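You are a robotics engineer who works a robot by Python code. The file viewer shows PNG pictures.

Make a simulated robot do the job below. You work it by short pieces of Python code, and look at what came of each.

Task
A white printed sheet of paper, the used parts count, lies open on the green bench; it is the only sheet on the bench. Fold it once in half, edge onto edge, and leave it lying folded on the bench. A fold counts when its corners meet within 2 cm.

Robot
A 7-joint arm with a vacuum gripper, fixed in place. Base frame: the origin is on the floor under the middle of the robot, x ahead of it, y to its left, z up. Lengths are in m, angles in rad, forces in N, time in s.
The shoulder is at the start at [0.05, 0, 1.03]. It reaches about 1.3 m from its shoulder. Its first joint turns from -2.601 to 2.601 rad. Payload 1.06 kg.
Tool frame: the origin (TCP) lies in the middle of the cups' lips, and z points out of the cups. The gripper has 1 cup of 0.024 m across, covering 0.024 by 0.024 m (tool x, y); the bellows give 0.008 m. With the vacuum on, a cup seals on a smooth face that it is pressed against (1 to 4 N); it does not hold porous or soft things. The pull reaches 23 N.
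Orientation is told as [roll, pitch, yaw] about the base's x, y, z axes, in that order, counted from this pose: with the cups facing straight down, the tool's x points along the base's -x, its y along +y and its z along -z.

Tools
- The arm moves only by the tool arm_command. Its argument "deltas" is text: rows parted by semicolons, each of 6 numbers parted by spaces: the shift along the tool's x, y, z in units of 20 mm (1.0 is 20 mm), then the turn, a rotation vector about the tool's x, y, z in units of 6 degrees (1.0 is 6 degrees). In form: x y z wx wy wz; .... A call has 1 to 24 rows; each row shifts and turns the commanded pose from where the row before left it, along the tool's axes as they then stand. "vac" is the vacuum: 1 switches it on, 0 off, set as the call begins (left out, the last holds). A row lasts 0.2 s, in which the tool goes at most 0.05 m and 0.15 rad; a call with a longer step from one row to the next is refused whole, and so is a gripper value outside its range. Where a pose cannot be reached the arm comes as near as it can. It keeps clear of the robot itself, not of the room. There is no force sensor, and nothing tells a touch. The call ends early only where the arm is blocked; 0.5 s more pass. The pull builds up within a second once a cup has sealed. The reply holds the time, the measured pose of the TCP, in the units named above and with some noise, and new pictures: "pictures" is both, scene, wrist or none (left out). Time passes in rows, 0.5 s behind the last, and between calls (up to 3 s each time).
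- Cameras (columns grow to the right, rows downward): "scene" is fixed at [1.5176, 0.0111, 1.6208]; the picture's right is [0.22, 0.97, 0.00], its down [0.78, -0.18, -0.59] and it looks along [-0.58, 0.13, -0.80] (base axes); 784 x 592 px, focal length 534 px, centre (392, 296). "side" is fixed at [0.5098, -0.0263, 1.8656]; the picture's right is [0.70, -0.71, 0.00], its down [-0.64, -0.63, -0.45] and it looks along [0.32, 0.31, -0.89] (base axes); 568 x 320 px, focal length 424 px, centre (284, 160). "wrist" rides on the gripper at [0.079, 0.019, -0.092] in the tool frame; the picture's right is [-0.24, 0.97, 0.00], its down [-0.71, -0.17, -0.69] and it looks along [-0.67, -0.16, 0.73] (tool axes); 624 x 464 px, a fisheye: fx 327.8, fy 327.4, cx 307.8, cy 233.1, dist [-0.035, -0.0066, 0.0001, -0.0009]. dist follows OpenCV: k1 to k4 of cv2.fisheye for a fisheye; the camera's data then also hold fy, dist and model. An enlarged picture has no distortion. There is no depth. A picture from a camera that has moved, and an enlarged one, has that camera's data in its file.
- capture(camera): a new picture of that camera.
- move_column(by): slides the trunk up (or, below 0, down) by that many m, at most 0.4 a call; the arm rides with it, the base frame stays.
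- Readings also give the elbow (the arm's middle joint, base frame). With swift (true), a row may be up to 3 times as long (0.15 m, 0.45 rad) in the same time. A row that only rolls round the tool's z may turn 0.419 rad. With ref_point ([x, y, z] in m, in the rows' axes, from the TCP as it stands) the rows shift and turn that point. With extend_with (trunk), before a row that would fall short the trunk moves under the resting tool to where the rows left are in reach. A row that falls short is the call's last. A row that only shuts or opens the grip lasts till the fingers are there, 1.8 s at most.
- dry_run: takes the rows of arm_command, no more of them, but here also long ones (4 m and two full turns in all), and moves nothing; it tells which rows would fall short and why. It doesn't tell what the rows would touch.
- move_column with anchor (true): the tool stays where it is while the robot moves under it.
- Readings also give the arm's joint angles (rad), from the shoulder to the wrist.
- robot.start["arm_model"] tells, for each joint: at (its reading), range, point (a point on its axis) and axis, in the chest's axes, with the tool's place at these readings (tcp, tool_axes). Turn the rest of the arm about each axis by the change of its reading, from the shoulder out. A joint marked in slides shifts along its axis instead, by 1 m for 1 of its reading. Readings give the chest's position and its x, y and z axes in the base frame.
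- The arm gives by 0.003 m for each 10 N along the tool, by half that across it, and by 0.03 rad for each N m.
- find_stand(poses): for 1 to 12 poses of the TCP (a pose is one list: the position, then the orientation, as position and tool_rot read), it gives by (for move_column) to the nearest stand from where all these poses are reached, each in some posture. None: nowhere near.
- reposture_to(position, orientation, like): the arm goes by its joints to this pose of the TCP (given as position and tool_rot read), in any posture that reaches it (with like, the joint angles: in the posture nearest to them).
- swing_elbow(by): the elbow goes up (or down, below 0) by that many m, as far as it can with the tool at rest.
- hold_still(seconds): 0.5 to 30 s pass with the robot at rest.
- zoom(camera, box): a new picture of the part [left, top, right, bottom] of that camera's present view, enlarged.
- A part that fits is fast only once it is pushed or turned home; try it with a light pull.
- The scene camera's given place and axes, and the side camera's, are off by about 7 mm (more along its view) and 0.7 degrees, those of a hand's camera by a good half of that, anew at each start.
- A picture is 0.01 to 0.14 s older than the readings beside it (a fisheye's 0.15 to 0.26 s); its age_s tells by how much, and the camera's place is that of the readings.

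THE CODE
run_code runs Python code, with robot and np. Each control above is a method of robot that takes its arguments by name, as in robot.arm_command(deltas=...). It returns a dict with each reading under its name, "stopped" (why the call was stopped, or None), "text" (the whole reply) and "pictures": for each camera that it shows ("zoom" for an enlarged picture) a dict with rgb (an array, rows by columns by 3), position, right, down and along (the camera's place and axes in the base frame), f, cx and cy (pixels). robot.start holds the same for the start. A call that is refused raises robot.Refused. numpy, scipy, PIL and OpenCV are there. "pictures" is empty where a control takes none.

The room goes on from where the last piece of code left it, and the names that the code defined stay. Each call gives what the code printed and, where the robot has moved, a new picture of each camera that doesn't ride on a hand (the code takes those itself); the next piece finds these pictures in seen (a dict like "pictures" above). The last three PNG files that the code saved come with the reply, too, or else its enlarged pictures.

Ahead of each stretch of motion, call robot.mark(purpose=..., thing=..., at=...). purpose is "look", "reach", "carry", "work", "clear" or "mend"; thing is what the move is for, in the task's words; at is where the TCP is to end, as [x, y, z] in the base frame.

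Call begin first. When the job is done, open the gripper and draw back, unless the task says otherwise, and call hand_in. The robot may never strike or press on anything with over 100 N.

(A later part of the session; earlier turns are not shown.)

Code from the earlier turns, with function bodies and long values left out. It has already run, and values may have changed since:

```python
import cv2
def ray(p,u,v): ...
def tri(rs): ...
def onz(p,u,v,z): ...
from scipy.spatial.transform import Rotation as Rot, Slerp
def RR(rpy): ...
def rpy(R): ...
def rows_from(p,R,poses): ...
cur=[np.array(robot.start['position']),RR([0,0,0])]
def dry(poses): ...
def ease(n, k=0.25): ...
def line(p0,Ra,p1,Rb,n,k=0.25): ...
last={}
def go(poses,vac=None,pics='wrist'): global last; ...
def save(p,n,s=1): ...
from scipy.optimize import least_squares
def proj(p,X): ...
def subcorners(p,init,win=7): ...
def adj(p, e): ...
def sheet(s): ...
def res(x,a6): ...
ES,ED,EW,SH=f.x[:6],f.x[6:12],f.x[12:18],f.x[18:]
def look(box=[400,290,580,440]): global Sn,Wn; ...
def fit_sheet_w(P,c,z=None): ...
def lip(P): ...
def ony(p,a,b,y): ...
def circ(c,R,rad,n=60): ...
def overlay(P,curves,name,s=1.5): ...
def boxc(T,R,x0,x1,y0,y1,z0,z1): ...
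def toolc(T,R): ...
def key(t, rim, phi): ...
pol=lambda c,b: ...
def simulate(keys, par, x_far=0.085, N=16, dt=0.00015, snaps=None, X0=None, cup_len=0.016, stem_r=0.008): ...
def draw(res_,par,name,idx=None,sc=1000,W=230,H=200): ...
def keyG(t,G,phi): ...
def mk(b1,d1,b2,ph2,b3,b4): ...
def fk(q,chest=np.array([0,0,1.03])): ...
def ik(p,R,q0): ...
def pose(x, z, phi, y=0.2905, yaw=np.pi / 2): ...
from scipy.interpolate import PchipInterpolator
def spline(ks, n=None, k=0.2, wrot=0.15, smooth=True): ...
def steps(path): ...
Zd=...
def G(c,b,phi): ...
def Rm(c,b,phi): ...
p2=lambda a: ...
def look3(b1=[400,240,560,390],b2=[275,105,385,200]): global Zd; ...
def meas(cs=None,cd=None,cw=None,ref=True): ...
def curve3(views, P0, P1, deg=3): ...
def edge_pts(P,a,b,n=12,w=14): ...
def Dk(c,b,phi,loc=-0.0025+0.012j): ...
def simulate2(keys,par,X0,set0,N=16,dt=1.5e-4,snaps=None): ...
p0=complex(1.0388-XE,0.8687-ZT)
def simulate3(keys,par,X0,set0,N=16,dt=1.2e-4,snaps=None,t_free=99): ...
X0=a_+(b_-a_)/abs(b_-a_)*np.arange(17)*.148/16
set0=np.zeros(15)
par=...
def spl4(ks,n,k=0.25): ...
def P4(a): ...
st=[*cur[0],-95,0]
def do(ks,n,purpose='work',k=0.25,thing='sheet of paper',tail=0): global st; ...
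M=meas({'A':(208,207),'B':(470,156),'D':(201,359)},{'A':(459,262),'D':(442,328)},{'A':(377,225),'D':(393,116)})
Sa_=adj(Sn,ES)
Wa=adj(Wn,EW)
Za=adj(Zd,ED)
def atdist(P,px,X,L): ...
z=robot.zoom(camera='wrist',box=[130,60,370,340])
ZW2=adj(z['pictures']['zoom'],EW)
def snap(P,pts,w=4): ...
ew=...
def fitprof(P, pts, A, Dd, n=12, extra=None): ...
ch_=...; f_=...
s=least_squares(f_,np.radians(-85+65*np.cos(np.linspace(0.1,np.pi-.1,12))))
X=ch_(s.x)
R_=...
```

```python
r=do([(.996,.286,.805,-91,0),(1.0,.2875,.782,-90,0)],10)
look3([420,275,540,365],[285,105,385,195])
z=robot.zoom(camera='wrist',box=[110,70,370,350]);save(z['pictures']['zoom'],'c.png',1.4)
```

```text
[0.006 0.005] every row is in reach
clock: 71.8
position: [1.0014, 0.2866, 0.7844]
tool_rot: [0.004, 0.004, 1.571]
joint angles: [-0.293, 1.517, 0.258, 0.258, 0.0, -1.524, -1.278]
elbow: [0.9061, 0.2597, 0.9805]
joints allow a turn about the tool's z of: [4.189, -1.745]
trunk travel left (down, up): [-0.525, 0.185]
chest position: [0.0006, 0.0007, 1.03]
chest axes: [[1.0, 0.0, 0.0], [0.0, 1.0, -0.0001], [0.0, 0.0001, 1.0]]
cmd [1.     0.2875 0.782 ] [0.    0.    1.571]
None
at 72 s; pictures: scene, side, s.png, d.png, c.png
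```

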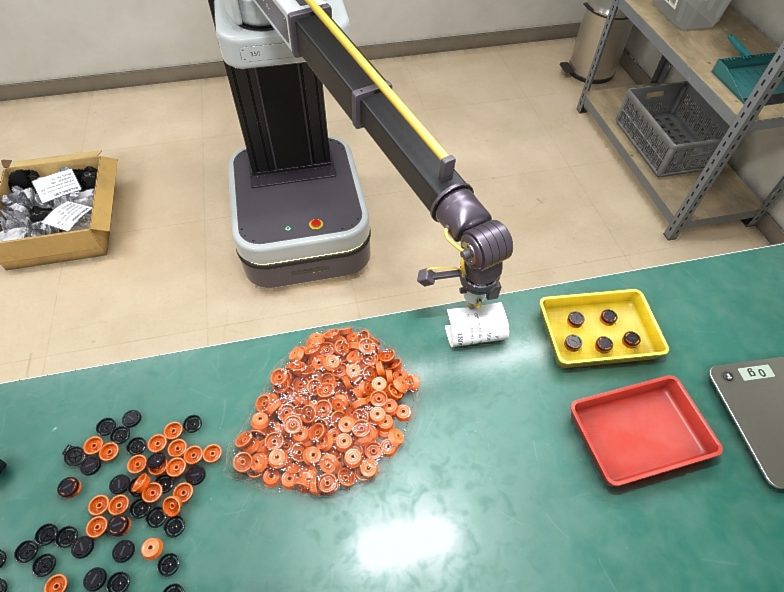

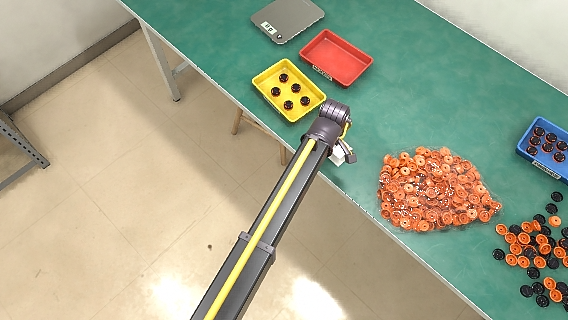

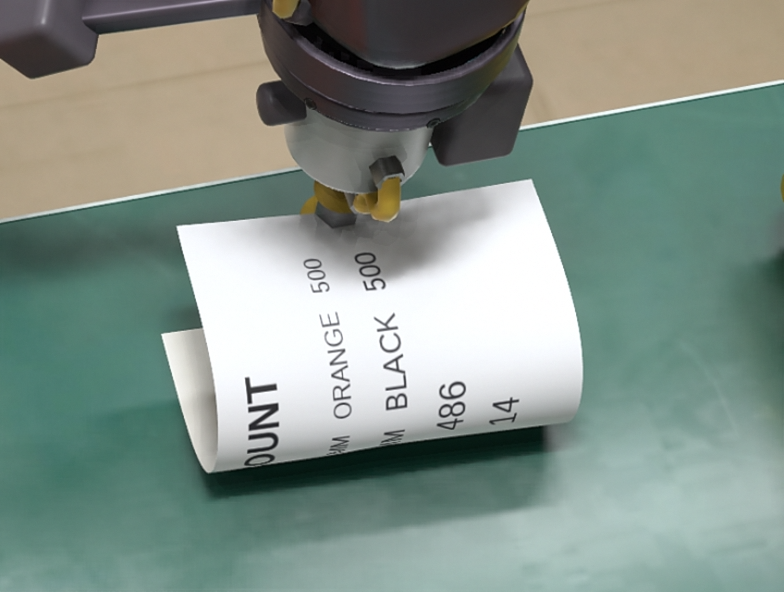

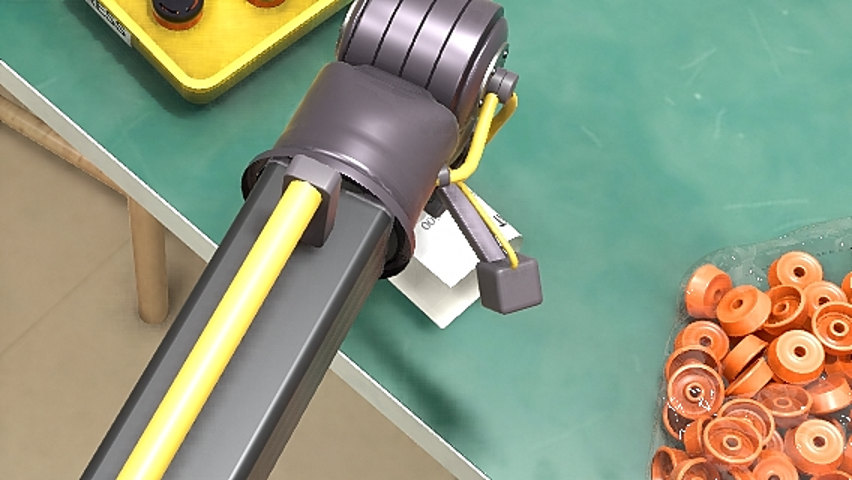

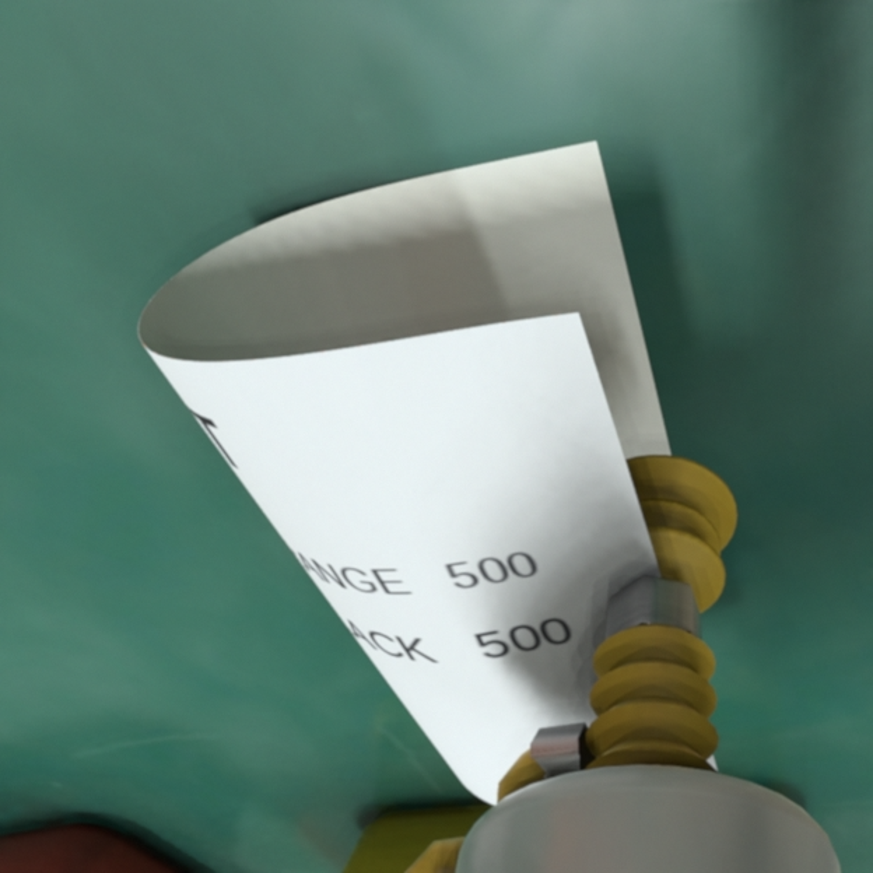

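```python
Sa_=adj(Sn,ES);Wa=adj(Wn,EW);Za=adj(Zd,ED);ZW2=adj(z['pictures']['zoom'],EW)
A_,e=tri([ray(Sa_,177,226),ray(ZW2,580/1.4,313/1.4),ray(Za,451/1.5,288/1.5)]);print(A_,e)
D_,e=tri([ray(Sa_,161,334),ray(ZW2,597/1.4,141/1.4),ray(Za,442/1.5,329/1.5)]);print(D_,e)
print('B',atdist(Sa_,(532,179),A_,0.1048))
ew=snap(ZW2,np.array([(550,317),(500,323),(450,330),(400,338),(350,346),(300,354),(250,359),(200,360),(165,356),(146,346),(138,330),(143,310),(160,287),(190,262),(230,238),(280,215),(340,197),(400,182),(460,169),(520,156),(570,146)])/1.4)
f_,ch_=fitprof(ZW2,ew,A_,D_,extra=[(Sa_,snap(Sn,[(184,255),(196,300),(208,350),(215,400),(217,440),(212,471),(195,448),(180,405),(168,362)]))])
s=least_squares(f_,np.radians(-90+90*np.cos(np.linspace(0.1,np.pi-.1,12))));print(s.cost,np.degrees(s.x).round(),np.diff(np.degrees(s.x)).round())
X=ch_(s.x);print(X[::25].round(4));overlay(ZW2,[(X,(255,0,0))],'a.png',1.2)
R_=simulate3([(0,p0.real,p0.imag,-60),(.7,p0.real,p0.imag,-60),(1.4,.055,.133,-95),(1.6,.055,.133,-95),(2.1,.066,.078,-92),(2.5,.08,.035,-90),(2.7,.08,.035,-90)],par,X0,set0,snaps=[2.7])
for x in R_[0][0][1]:
    a=np.degrees(np.unwrap(np.angle(np.diff(x))));a=np.interp((np.arange(12)+.5)/12,(np.arange(16)+.5)/16,a);print(a[0].round(),np.diff(a).round())
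```

```text
[0.99662644 0.24018277 0.80233604] [np.float64(0.0003233977234149205), np.float64(0.00047786609327087846), np.float64(0.00017228033373183722)]
[0.9984839  0.240083   0.74888781] [np.float64(4.091402245206981e-05), np.float64(0.0005905299133033149), np.float64(0.0005546298774914631)]
B [array([1.0344, 0.3236, 0.8532]), array([1.0016, 0.3449, 0.8011])]
565.6425166473553 [ -15.   -8.  -11.  -18.  -31.  -52.  -88. -127. -153. -167. -180. -187.] [  7.  -3.  -7. -13. -21. -37. -39. -26. -13. -14.  -6.]
[[0.9966 0.2402 0.8023]
 [1.0086 0.2402 0.7992]
 [1.0208 0.2402 0.7974]
 [1.033  0.2402 0.795 ]
 [1.0447 0.2401 0.7912]
 [1.0554 0.2401 0.7848]
 [1.063  0.2401 0.7751]
 [1.0632 0.2401 0.7627]
 [1.0555 0.2401 0.753 ]
 [1.0444 0.2401 0.7475]
 [1.0323 0.2401 0.7447]
 [1.0199 0.2401 0.7449]]
16.0 [ -5.  -9. -14. -21. -24. -27. -27. -25. -20. -15.  -7.]
12.0 [ -5. -10. -15. -23. -27. -28. -27. -24. -18. -12.  -4.]
12.0 [ -5. -10. -15. -23. -27. -28. -27. -24. -18. -12.  -4.]
-16.0 [ -1.  -3.  -5.  -9. -11. -26. -82. -11.  -8.  -6.  -2.]
-14.0 [ -2.  -3.  -6. -12. -13. -28. -76. -11.  -9.  -6.  -2.]
-23.0 [ -0.  -1.  -2.  -7.  -8. -26. -92.  -8.  -7.  -5.  -2.]
at 72 s; pictures: a.png
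```

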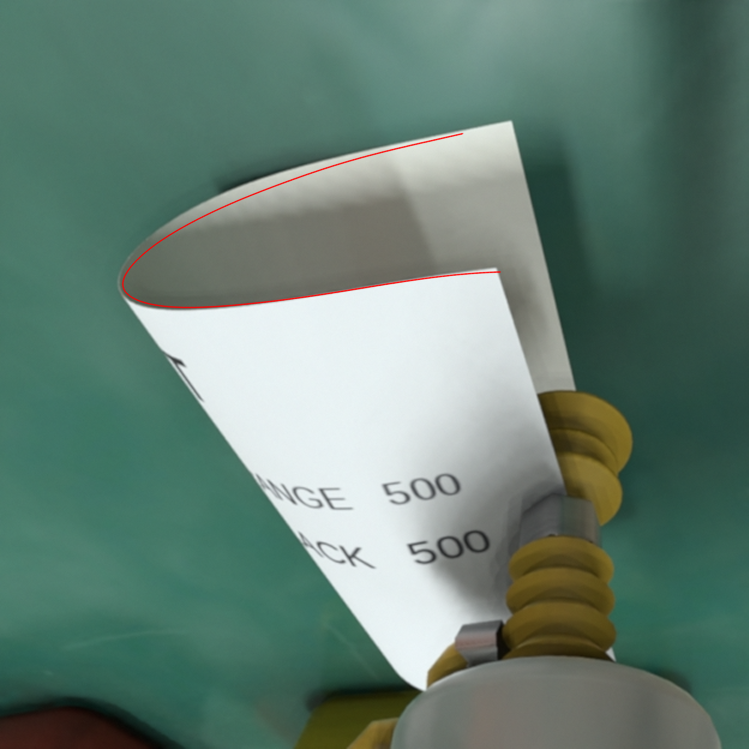

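```python
from scipy.interpolate import CubicSpline
def fitU(views,A,Dd,x0,n=12,reg=3):
    l=0.148/n
    def ch(x):
        z_=np.r_[0,np.cumsum(l*np.exp(1j*x[:n]))];s=np.linspace(0,1,n+1);t=np.linspace(0,1,300)
        zz=CubicSpline(s,np.c_[z_.real,z_.imag])(t)
        return np.c_[A[0]+zz[:,0],A[1]+(Dd[1]-A[1])*t+x[n]*zz[:,0],A[2]+zz[:,1]]
    def f(x):
        X=ch(x);o=[]
        for P_,pp in views:
            q=proj(P_,X)
            for p in pp:
                i=np.clip(np.linalg.norm(q-p,axis=1).argmin(),0,298);e=q[i+1]-q[i];e=e/np.linalg.norm(e);o.append(e[0]*(p-q[i])[1]-e[1]*(p-q[i])[0])
        return np.r_[o,(X[-1]-Dd)*2000,np.diff(x[:n],3)*reg]
    s=least_squares(f,np.r_[x0,0.04]);return s,ch(s.x)
es=snap(Sn,[(184,255),(196,300),(208,350),(215,400),(217,440),(212,471),(195,448),(180,405),(168,362)])
s,X=fitU([(ZW2,ew),(Sa_,es)],A_,D_,np.radians(-90+90*np.cos(np.linspace(0.1,np.pi-.1,12))))
print(s.cost,s.x[-1],np.degrees(s.x[:12]).round(),np.diff(np.degrees(s.x[:12])).round());print(X[::25].round(4));overlay(ZW2,[(X,(255,0,0))],'a.png',1.2)
```

```text
23.41796794665685 -0.05985650833691597 [  -9.   -0.   -4.  -17.  -44.  -71. -102. -133. -159. -171. -177. -185.] [  9.  -4. -13. -27. -26. -31. -31. -26. -13.  -5.  -9.]
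[[0.9966 0.2402 0.8023]
 [1.0089 0.2394 0.8005]
 [1.0212 0.2387 0.8005]
 [1.0336 0.2379 0.7995]
 [1.0454 0.2372 0.7957]
 [1.0542 0.2367 0.7871]
 [1.0582 0.2364 0.7754]
 [1.0556 0.2366 0.7633]
 [1.0471 0.2371 0.7543]
 [1.0355 0.2378 0.7499]
 [1.0233 0.2385 0.7481]
 [1.0109 0.2392 0.7474]]
at 72 s; pictures: a.png
```

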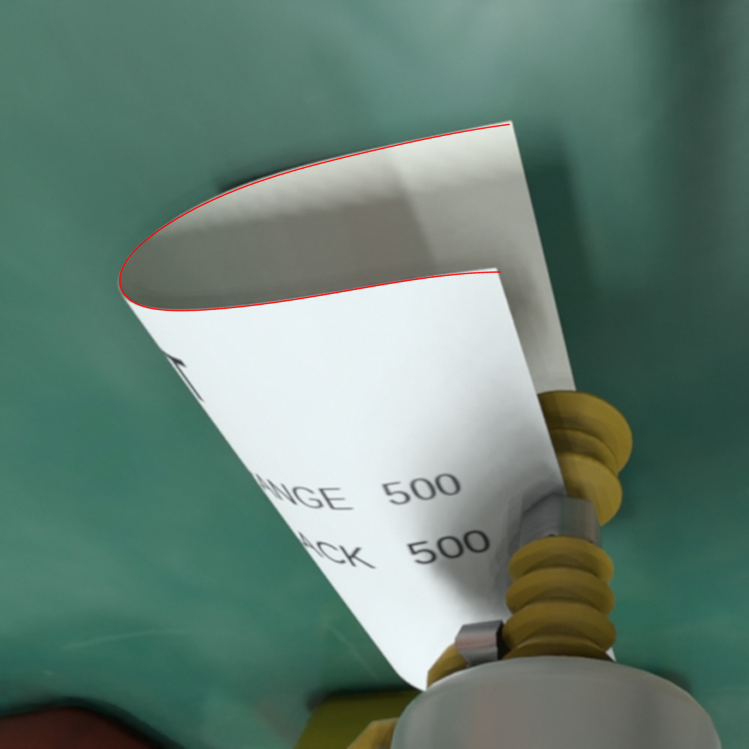

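```python
r=do([(1.002,.2875,.765,-90,0),(1.004,.2875,.752,-90,0)],8,tail=3)
look3([420,285,540,375],[285,105,385,195])
z=robot.zoom(camera='wrist',box=[90,90,370,370]);save(z['pictures']['zoom'],'c.png',1.4)
```

```text
[0.005 0.   ] every row is in reach
clock: 74.1
position: [1.0041, 0.2872, 0.7522]
tool_rot: [0.004, 0.004, 1.571]
joint angles: [-0.293, 1.487, 0.262, 0.262, 0.0, -1.492, -1.278]
elbow: [0.9104, 0.2618, 0.9545]
joints allow a turn about the tool's z of: [4.189, -1.745]
trunk travel left (down, up): [-0.525, 0.185]
chest position: [0.0007, 0.0007, 1.03]
chest axes: [[1.0, 0.0, -0.0001], [0.0, 1.0, -0.0001], [0.0001, 0.0001, 1.0]]
cmd [1.004  0.2875 0.752 ] [0.    0.    1.571]
None
at 74 s; pictures: scene, side, s.png, d.png, c.png
```

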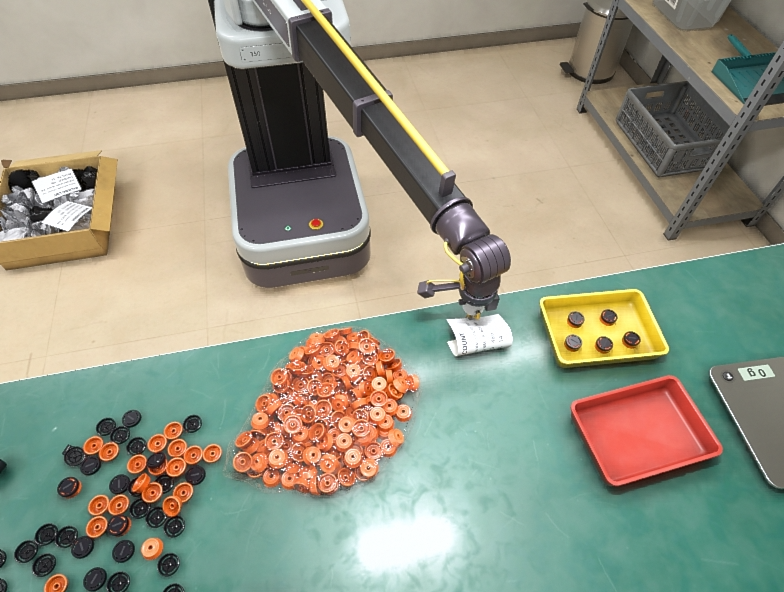

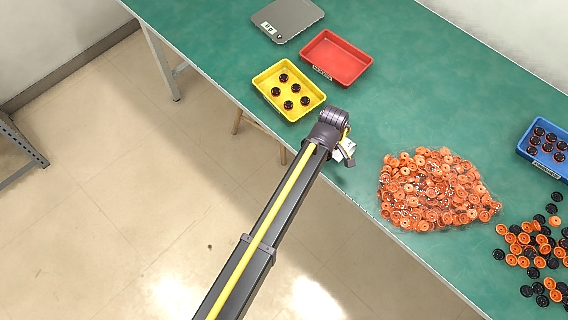

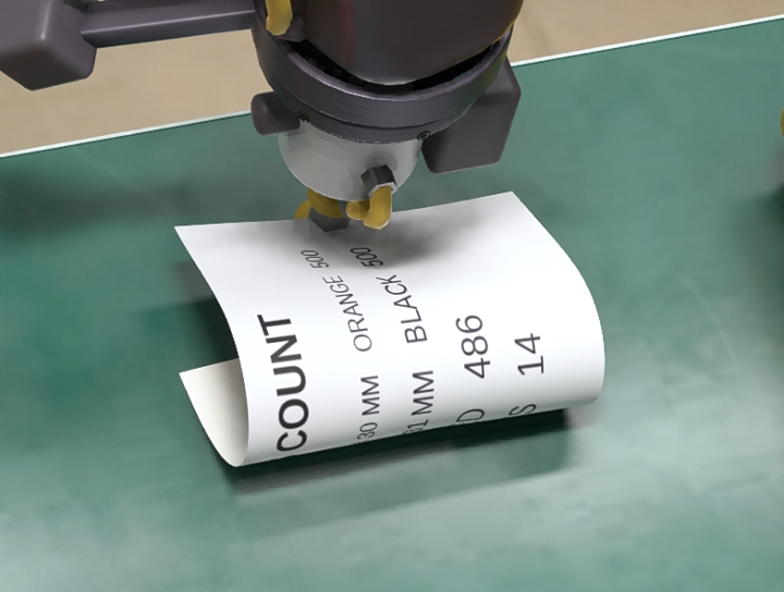

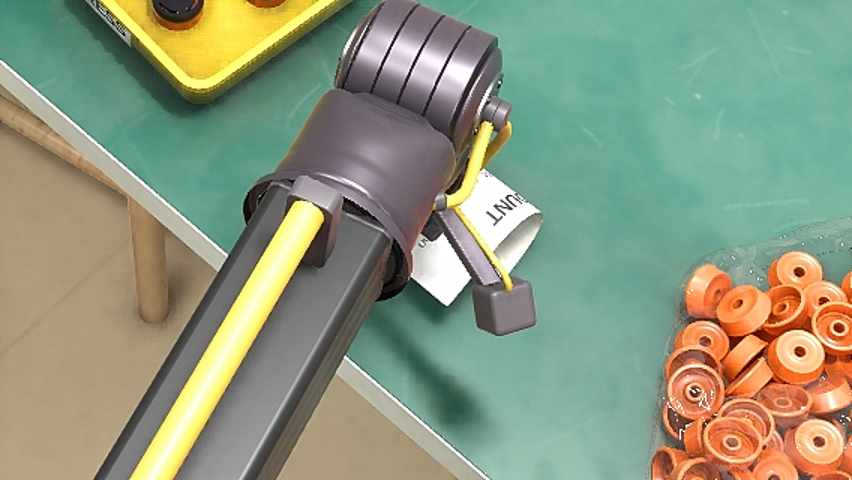

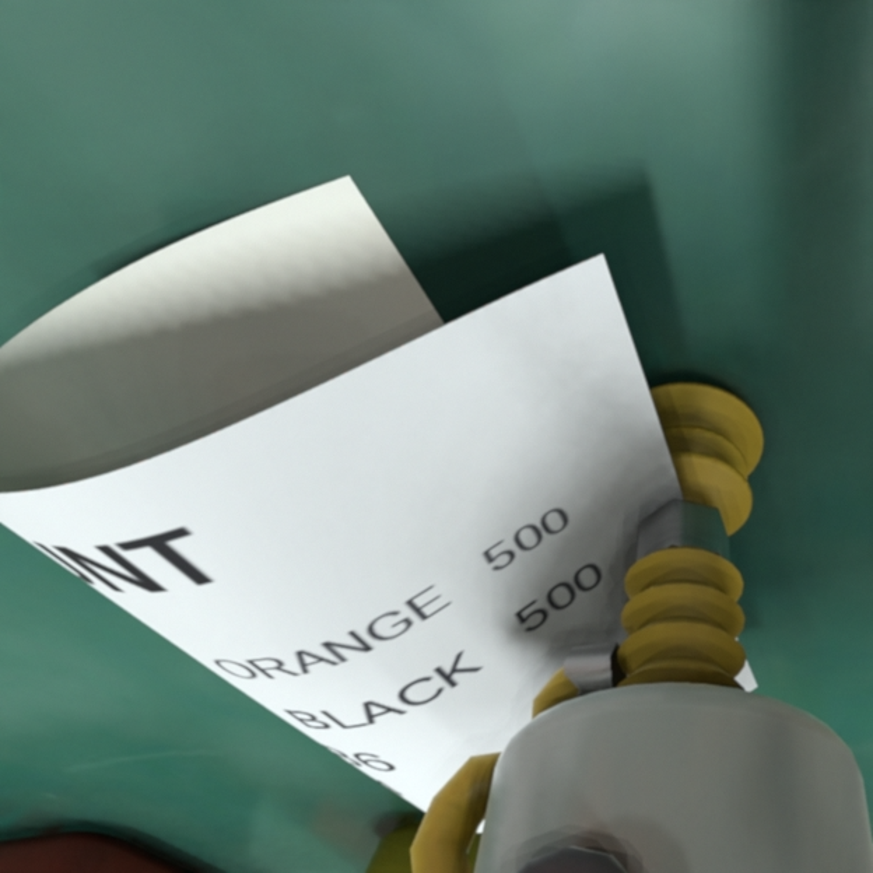

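```python
Sa_=adj(Sn,ES);Wa=adj(Wn,EW);Za=adj(Zd,ED)
z=robot.zoom(camera='wrist',box=[40,90,370,400]);save(z['pictures']['zoom'],'c.png',1.4);ZW2=adj(z['pictures']['zoom'],EW)
save(Wn,'w.png',1.5)
print(z['text'])
```

```text
1.23 times; it has an f, cx and cy of its own
at 74 s; pictures: c.png, w.png
```

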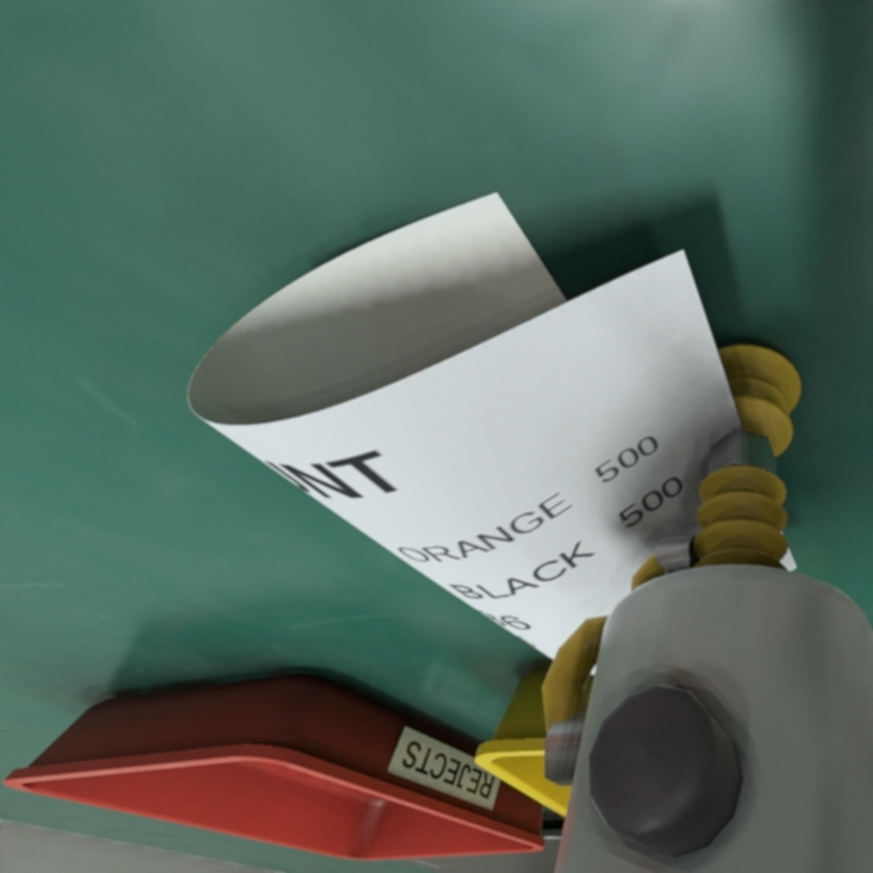

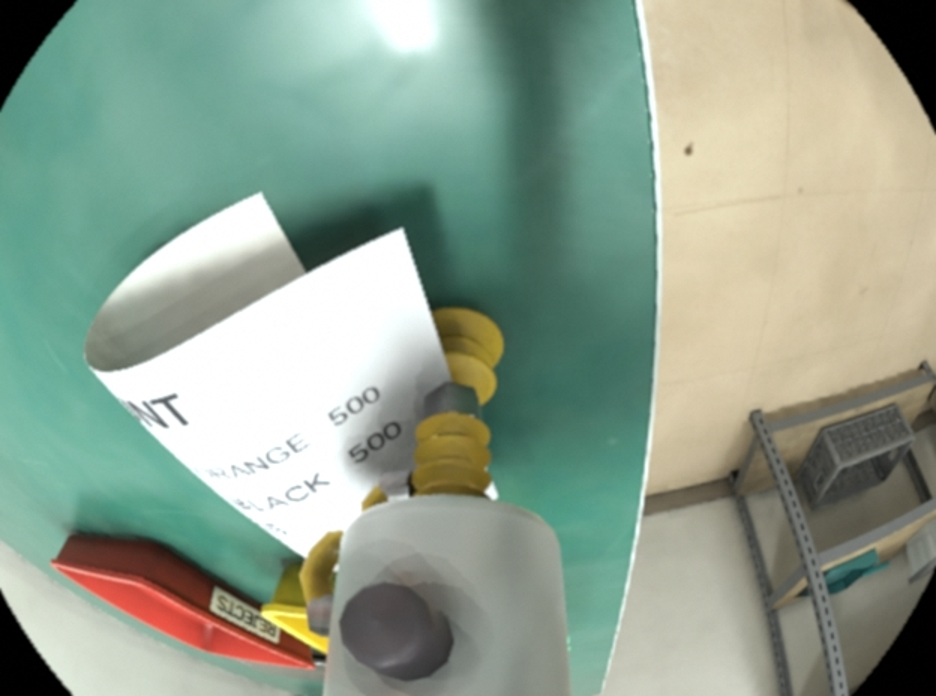

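```python
A_,e=tri([ray(Sa_,174,227),ray(ZW2,684/1.4,250/1.4),ray(Za,448/1.5,307/1.5)]);print(A_,e)
D_,e=tri([ray(Sa_,179,374),ray(ZW2,497/1.4,192/1.4)]);print(D_,e)
print('B',atdist(Sa_,(513,191),A_,0.1048))
ew=snap(ZW2,np.array([(650,264),(600,285),(550,307),(500,329),(450,352),(400,375),(350,396),(300,413),(260,422),(225,424),(200,417),(188,398),(194,374),(212,346),(245,315),(290,282),(340,253),(390,230),(440,211),(475,199)])/1.4)
es=snap(Sn,[(190,250),(212,285),(232,330),(243,380),(248,425),(245,455),(237,466),(222,456),(205,425),(190,395)])
s,X=fitU([(ZW2,ew),(Sa_,es)],A_,D_,np.radians([20,20,15,10,0,-20,-55,-95,-135,-165,-175,-180]))
print(s.cost,s.x[-1],np.degrees(s.x[:12]).round(),np.diff(np.degrees(s.x[:12])).round());print(X[::25].round(4));overlay(ZW2,[(X,(255,0,0))],'a.png',1.2)
```

```text
[1.00003353 0.2413785  0.77346654] [np.float64(0.00013227926446902246), np.float64(0.00032526501096011415), np.float64(0.0002214770338342783)]
[1.03441515 0.23540134 0.74910144] [np.float64(0.00013648163933110272), np.float64(0.0001364816393310909)]
B [array([1.0422, 0.32  , 0.8285]), array([1.0027, 0.3456, 0.7628])]
25.80413848340632 0.024135841341503355 [  29.   31.   29.   20.   -0.  -25.  -49.  -83. -119. -147. -164. -181.] [  1.  -1.  -9. -21. -24. -24. -34. -36. -28. -17. -17.]
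[[1.     0.2414 0.7735]
 [1.0108 0.2411 0.7795]
 [1.0215 0.2409 0.7858]
 [1.0323 0.2407 0.7918]
 [1.0439 0.2404 0.7961]
 [1.0563 0.2402 0.796 ]
 [1.0675 0.24   0.7907]
 [1.0754 0.2397 0.7812]
 [1.0768 0.2392 0.7689]
 [1.0706 0.2386 0.7582]
 [1.0601 0.2378 0.7517]
 [1.0481 0.237  0.7484]]
at 74 s; pictures: a.png
```

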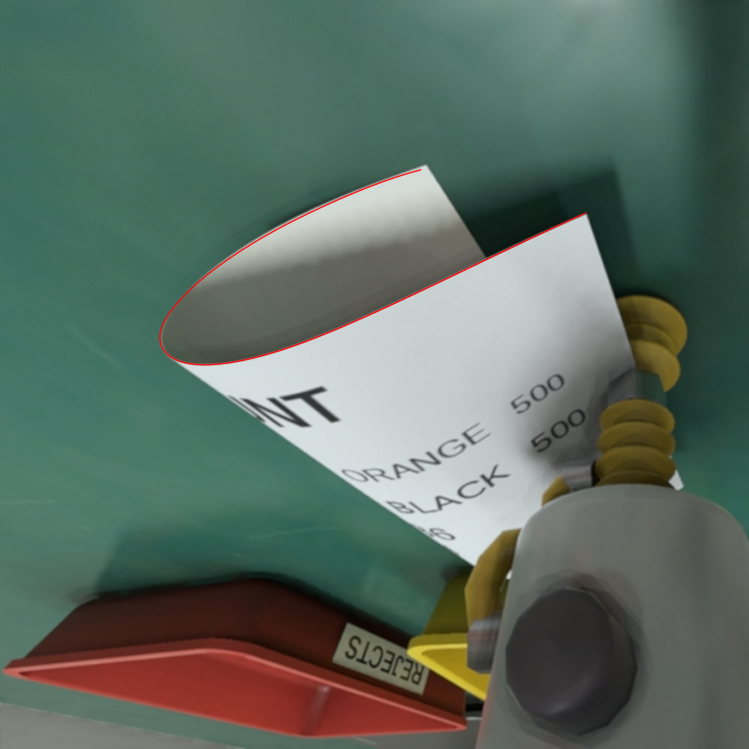

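```python
r=do([(1.012,.286,.78,-90,0),(1.026,.284,.812,-90,0)],12,purpose='mend')
look3([420,275,540,365],[285,105,385,195])
z=robot.zoom(camera='wrist',box=[90,60,370,360]);save(z['pictures']['zoom'],'c.png',1.4)
```

```text
[0.007 0.   ] every row is in reach
clock: 76.8
position: [1.0281, 0.2832, 0.8129]
tool_rot: [0.007, 0.005, 1.572]
joint angles: [-0.283, 1.546, 0.269, 0.269, -0.002, -1.553, -1.286]
elbow: [0.9311, 0.2585, 1.0081]
joints allow a turn about the tool's z of: [4.189, -1.571]
trunk travel left (down, up): [-0.525, 0.185]
chest position: [0.0007, 0.0007, 1.03]
chest axes: [[1.0, 0.0, -0.0001], [0.0, 1.0, -0.0001], [0.0001, 0.0001, 1.0]]
cmd [1.026 0.284 0.812] [0.    0.    1.571]
None
at 77 s; pictures: scene, side, s.png, d.png, c.png
```

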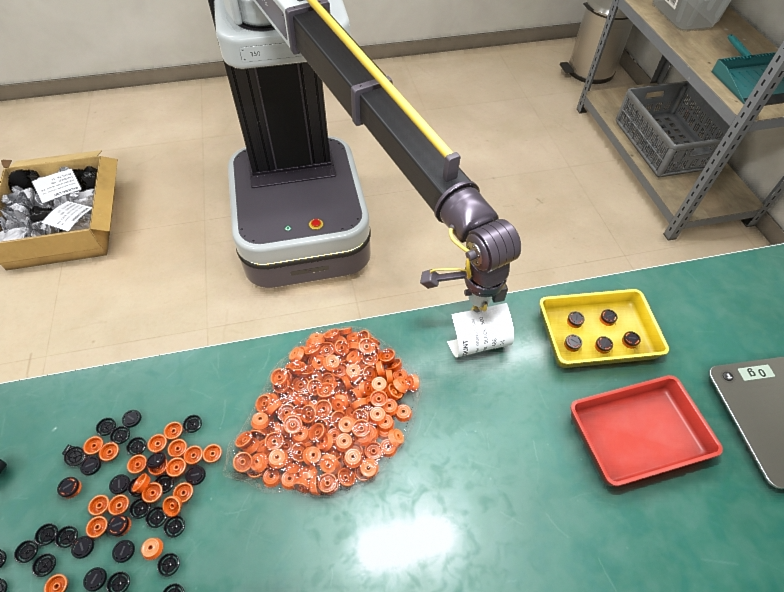

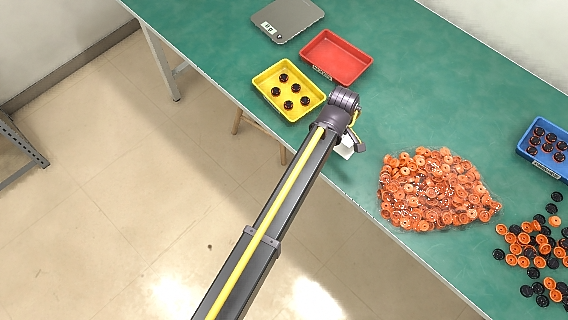

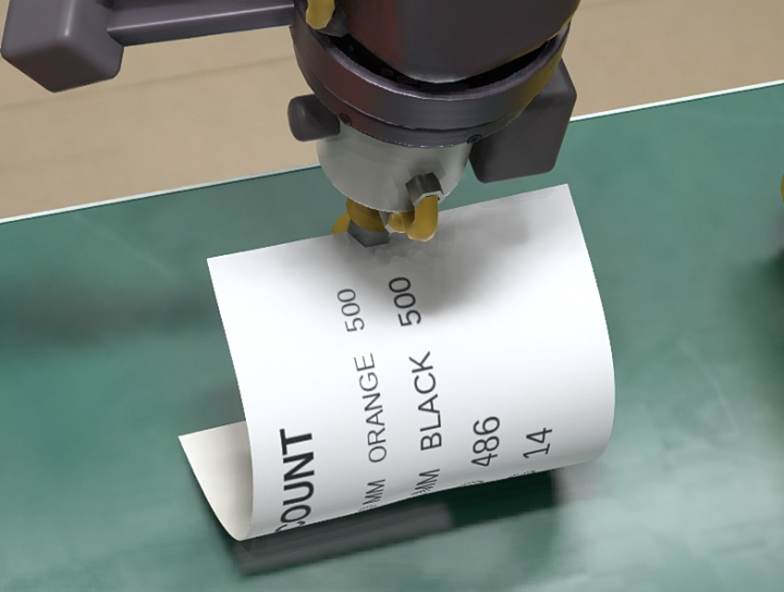

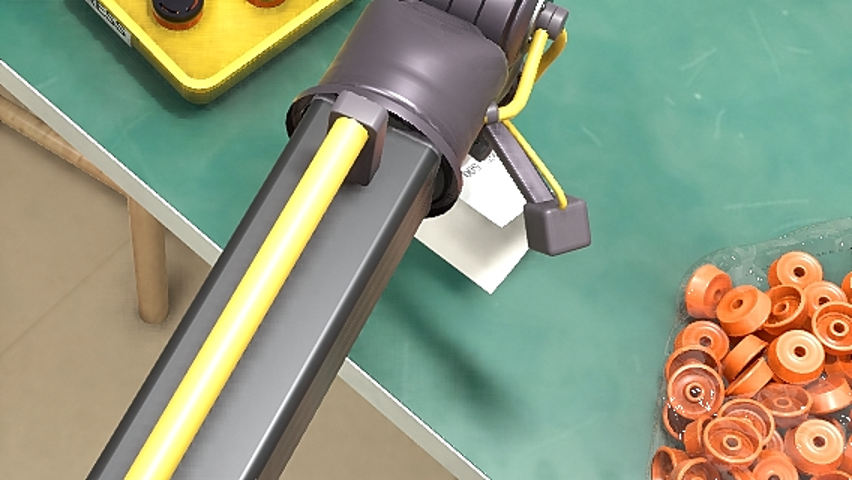

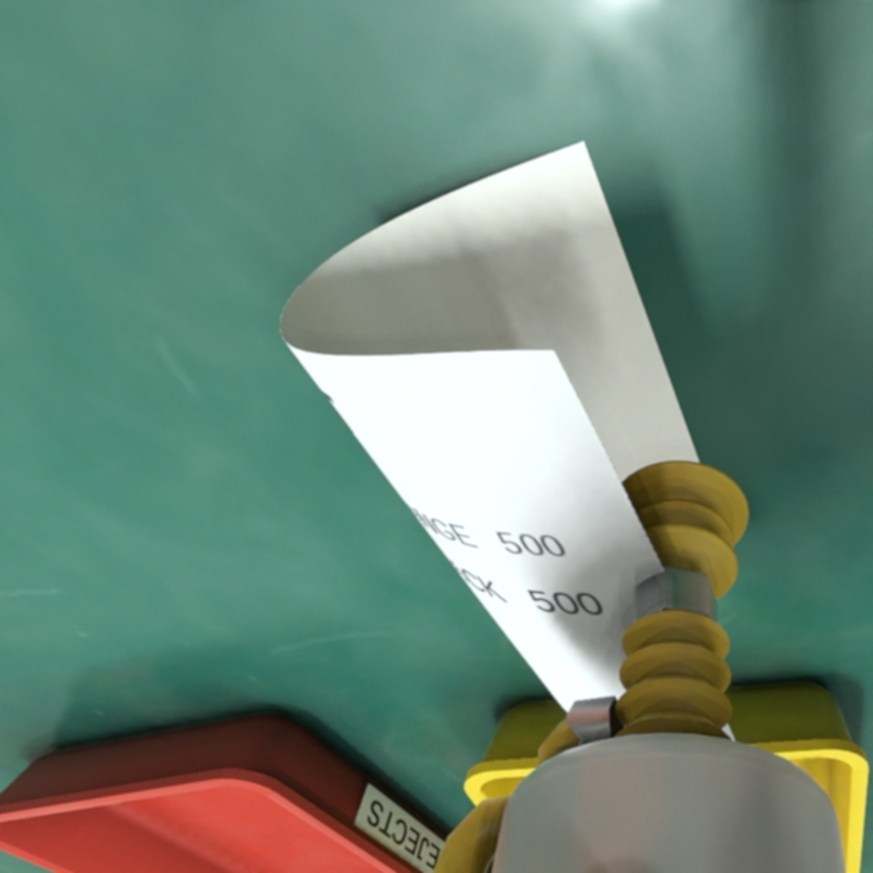

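```python
Sa_=adj(Sn,ES);Wa=adj(Wn,EW);Za=adj(Zd,ED);ZW2=adj(z['pictures']['zoom'],EW)
A_,e=tri([ray(Sa_,207,259),ray(ZW2,556/1.4,350/1.4),ray(Za,503/1.5,228/1.5)]);print(A_,e)
D_,e=tri([ray(Sa_,178,436),ray(ZW2,584/1.4,141/1.4),ray(Za,491/1.5,294/1.5)]);print(D_,e)
print('B',atdist(Sa_,(568,183),A_,0.1048))
print('bottom edge',onz(ZW2,699/1.4,462/1.4,0.7495),onz(Za,414/1.5,237/1.5,0.7495))
ew=snap(ZW2,np.array([(520,350),(480,351),(440,352),(400,354),(360,355),(325,354),(298,349),(284,338),(281,322),(288,302),(306,279),(335,255),(375,229),(420,205),(470,184),(520,165),(560,150)])/1.4)
es=snap(Sn,[(215,290),(228,335),(240,385),(249,435),(252,480),(251,520),(243,539),(228,528),(210,497),(192,463)])
s,X=fitU([(ZW2,ew),(Sa_,es)],A_,D_,np.radians(-92+72*np.cos(np.linspace(0.1,np.pi-.1,12))))
print(s.cost,s.x[-1],np.degrees(s.x[:12]).round(),np.diff(np.degrees(s.x[:12])).round());print(X[::25].round(4));overlay(ZW2,[(X,(255,0,0))],'a.png',1.2)
z2_=robot.zoom(camera='wrist',box=[250,200,350,300]);save(z2_['pictures']['zoom'],'b.png',1.2)
```

```text
[1.02784508 0.2366368  0.83241201] [np.float64(0.0003726107071013017), np.float64(0.00018487691482726816), np.float64(0.0001943924173301826)]
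[1.03342818 0.23511366 0.74930674] [np.float64(0.00011560576030734343), np.float64(0.00033436580318922735), np.float64(0.0002191790764452808)]
B [array([1.0614, 0.3169, 0.891 ]), array([1.0247, 0.3414, 0.8324])]
bottom edge [1.0294702  0.31934551 0.7495    ] [1.03040112 0.28933089 0.7495    ]
12.021035901573574 0.032860109411955794 [ -25.  -20.  -24.  -33.  -52.  -71.  -90. -115. -140. -156. -166. -176.] [  5.  -4.  -9. -19. -19. -18. -25. -25. -16. -10. -10.]
[[1.0278 0.2366 0.8324]
 [1.039  0.2369 0.8271]
 [1.0506 0.2371 0.8228]
 [1.0619 0.2374 0.8177]
 [1.0722 0.2376 0.8109]
 [1.0798 0.2377 0.8011]
 [1.0837 0.2377 0.7894]
 [1.0837 0.2376 0.777 ]
 [1.0784 0.2373 0.7658]
 [1.0688 0.2368 0.7579]
 [1.0575 0.2363 0.7529]
 [1.0455 0.2358 0.7499]]
at 77 s; pictures: a.png, b.png
```

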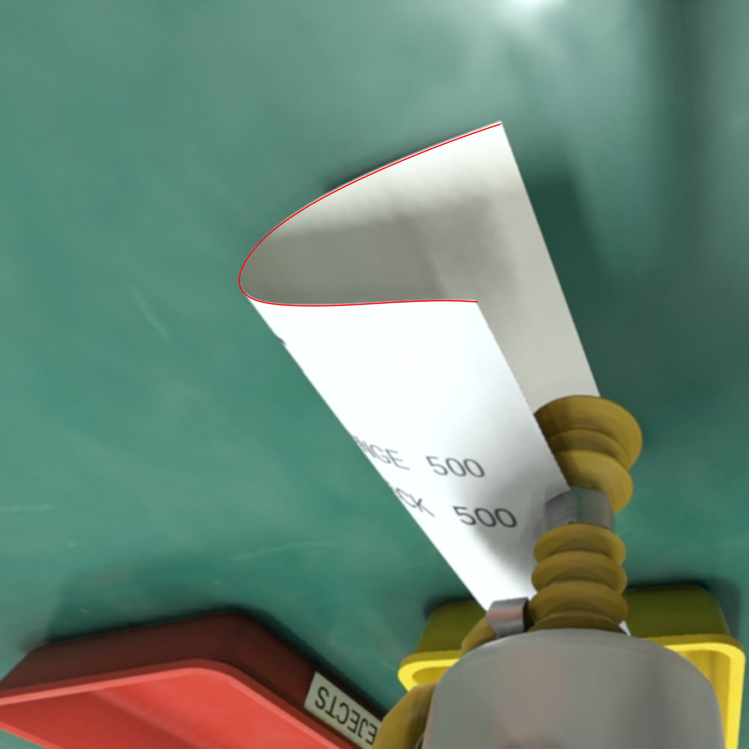

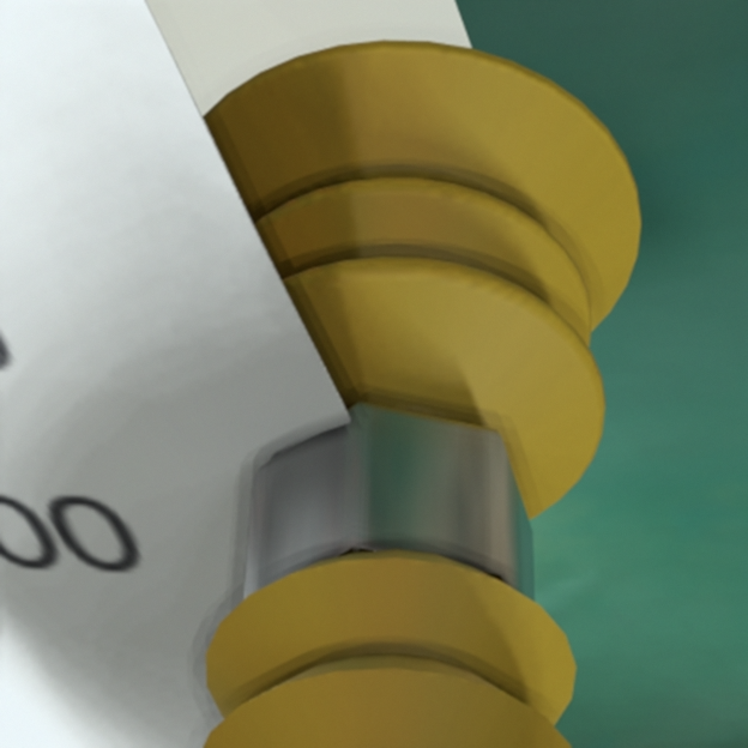

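```python
r=do([(1.022,.284,.845,-84,0),(1.010,.284,.885,-76,0)],14,purpose='carry',k=0.3)
look3([420,245,560,365],[285,105,385,195])
z=robot.zoom(camera='wrist',box=[120,40,380,340]);save(z['pictures']['zoom'],'c.png',1.4)
```

```text
[0.008 0.026] every row is in reach
clock: 80.0
position: [1.0097, 0.2852, 0.8855]
tool_rot: [-0.244, 0.003, 1.569]
joint angles: [-0.302, 1.616, 0.239, 0.239, -0.077, -1.384, -1.264]
elbow: [0.8655, 0.2527, 1.0697]
joints allow a turn about the tool's z of: [4.189, -1.745]
trunk travel left (down, up): [-0.525, 0.185]
chest position: [0.0005, 0.0007, 1.03]
chest axes: [[1.0, 0.0, 0.0001], [0.0, 1.0, -0.0001], [-0.0001, 0.0001, 1.0]]
cmd [1.01  0.284 0.885] [-0.244  0.     1.571]
None
at 80 s; pictures: scene, side, s.png, d.png, c.png
```

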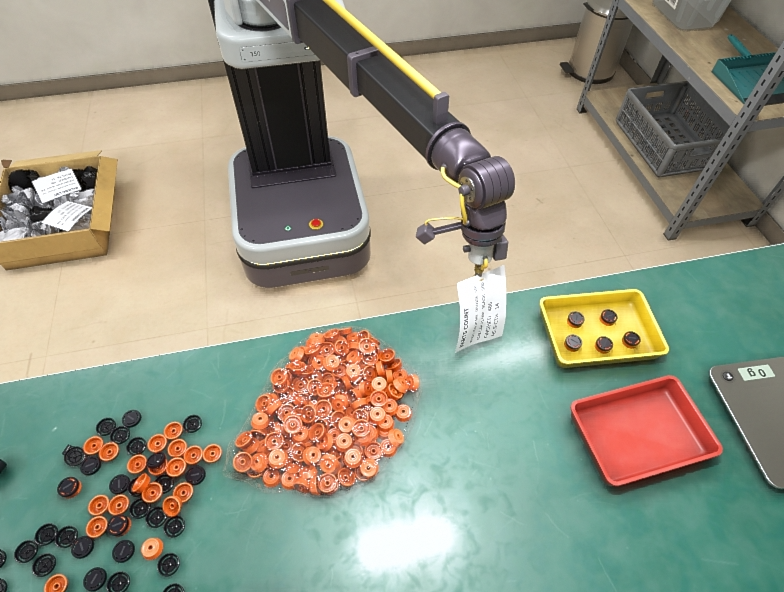

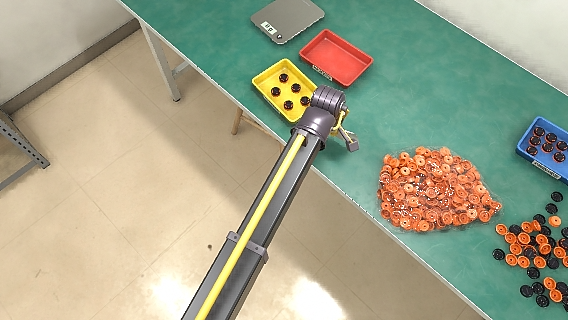

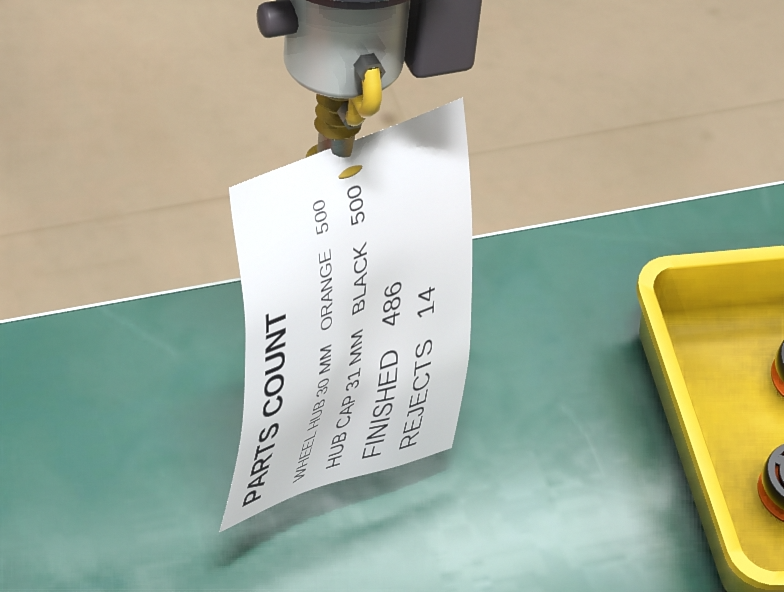

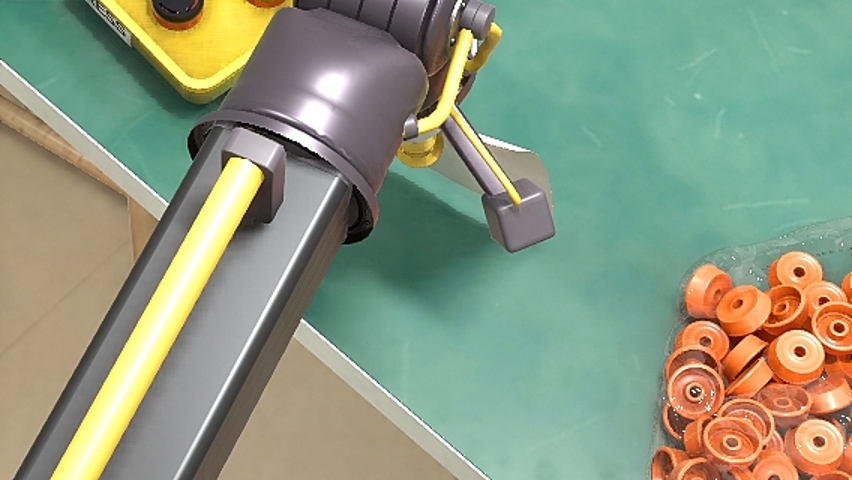

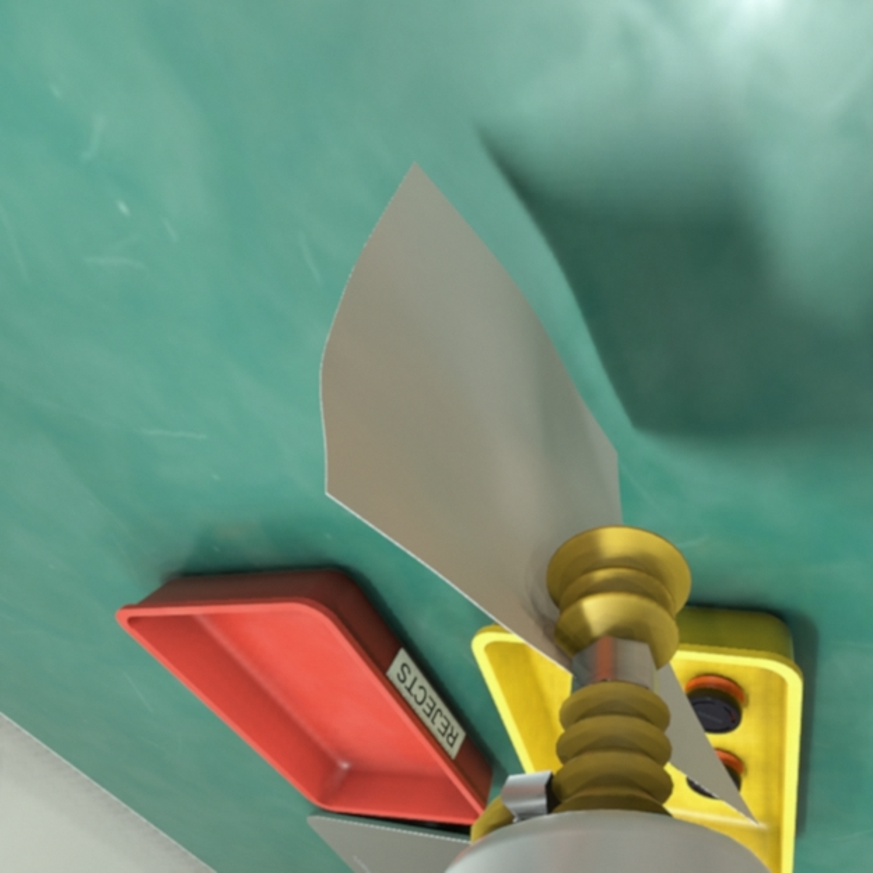

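```python
Sa_=adj(Sn,ES);Wa=adj(Wn,EW);Za=adj(Zd,ED);ZW2=adj(z['pictures']['zoom'],EW)
T=np.array(last['position']);Rt=RR(last['tool_rot']);M={}
for n,a,b in (('A',(229,187),(326,493)),('B',(463,97),(760,824)),('C',(452,448),(617,454)),('D',(219,533),(415,163))):
    X,e=tri([ray(Sa_,*a),ray(ZW2,b[0]/1.4,b[1]/1.4)]);M[n]=X;print(n,X.round(4),np.round(e,4),(Rt.T@(X-T)).round(4))
print([np.linalg.norm(M[a]-M[b]).round(4) for a,b in ('AB','BC','CD','DA')])
z2_=robot.zoom(camera='wrist',box=[250,200,350,320]);save(z2_['pictures']['zoom'],'b.png',1.2)
save(robot.zoom(camera='scene',box=[462,255,502,287])['pictures']['zoom'],'a.png')
# wrist postures for the lean toward the robot
def Paz(p,phi,az,roll=-np.pi/2):
    return np.array(p,float),Rot.from_rotvec([0,0,np.radians(az)]).as_matrix()@Rot.from_rotvec([0,-np.radians(phi+90),0]).as_matrix()@RR([0,0,roll])
def ik2(p,R,q0,dz): return ik(p-[0,0,dz],R,q0)
for dz,az in ((0,30),(0,24),(-.3,10),(-.3,17),(-.38,5),(-.38,10)):
    q=np.array([-0.3,1.5,0.26,0.26,0,-1.5,1.8]);o=[]
    for zt,ph in ((.885,-90),(.79,-90),(.79,-70),(.79,-50),(.79,-35),(.79,-25),(.785,-18),(.77,-14),(.765,-8),(.77,0)):
        q=ik2(*Paz([1.03,.284,zt],ph,az),q,dz);o.append(q[4:].round(2).tolist())
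    print(dz,az,o)
```

```text
A [1.0225 0.2381 0.9165] [0.001 0.001] [ 0.0472 -0.02   -0.0268]
B [0.9885 0.3369 0.8978] [0.0004 0.0004] [-0.0516  0.0176 -0.0172]
C [1.0535 0.3338 0.7666] [0.0006 0.0006] [-0.0491 -0.0137  0.1258]
D [1.078  0.2328 0.7822] [0.0008 0.0008] [ 0.052  -0.0414  0.1169]
[np.float64(0.1062), np.float64(0.1464), np.float64(0.1051), np.float64(0.1454)]
0 30 [[-0.0, -1.62, 1.33], [-0.0, -1.52, 1.33], [0.09, -1.17, 1.29], [0.24, -0.8, 1.19], [0.47, -0.53, 0.99], [0.79, -0.37, 0.69], [1.2, -0.3, 0.29], [1.55, -0.29, -0.05], [1.98, -0.32, -0.47], [2.34, -0.42, -0.82]]
0 24 [[-0.0, -1.62, 1.43], [-0.0, -1.52, 1.43], [0.05, -1.16, 1.41], [0.14, -0.78, 1.35], [0.29, -0.49, 1.22], [0.53, -0.3, 0.99], [1.01, -0.19, 0.52], [1.59, -0.16, -0.06], [2.25, -0.22, -0.72], [2.62, -0.35, -1.08]]
-0.3 10 [[-0.0, -1.9, 1.68], [-0.0, -1.81, 1.68], [-0.04, -1.47, 1.68], [-0.09, -1.11, 1.7], [-0.14, -0.81, 1.74], [-0.2, -0.62, 1.79], [-0.28, -0.47, 1.86], [-0.36, -0.37, 1.94], [-0.55, -0.25, 2.13], [-1.22, -0.14, 2.79]]
-0.3 17 [[-0.0, -1.9, 1.56], [-0.0, -1.81, 1.56], [0.01, -1.47, 1.56], [0.01, -1.1, 1.55], [0.02, -0.81, 1.55], [0.03, -0.6, 1.54], [0.04, -0.45, 1.53], [0.05, -0.35, 1.52], [0.08, -0.21, 1.49], [0.36, -0.05, 1.22]]
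-0.38 5 [[-0.0, -1.97, 1.77], [-0.0, -1.89, 1.77], [-0.07, -1.55, 1.77], [-0.15, -1.2, 1.8], [-0.24, -0.92, 1.85], [-0.32, -0.73, 1.92], [-0.41, -0.59, 1.99], [-0.5, -0.5, 2.07], [-0.67, -0.39, 2.23], [-1.04, -0.28, 2.6]]
-0.38 10 [[-0.0, -1.97, 1.68], [-0.0, -1.89, 1.68], [-0.04, -1.55, 1.68], [-0.08, -1.19, 1.7], [-0.13, -0.9, 1.73], [-0.18, -0.7, 1.77], [-0.24, -0.56, 1.81], [-0.29, -0.46, 1.87], [-0.41, -0.34, 1.98], [-0.75, -0.2, 2.31]]
at 80 s; pictures: b.png, a.png
```

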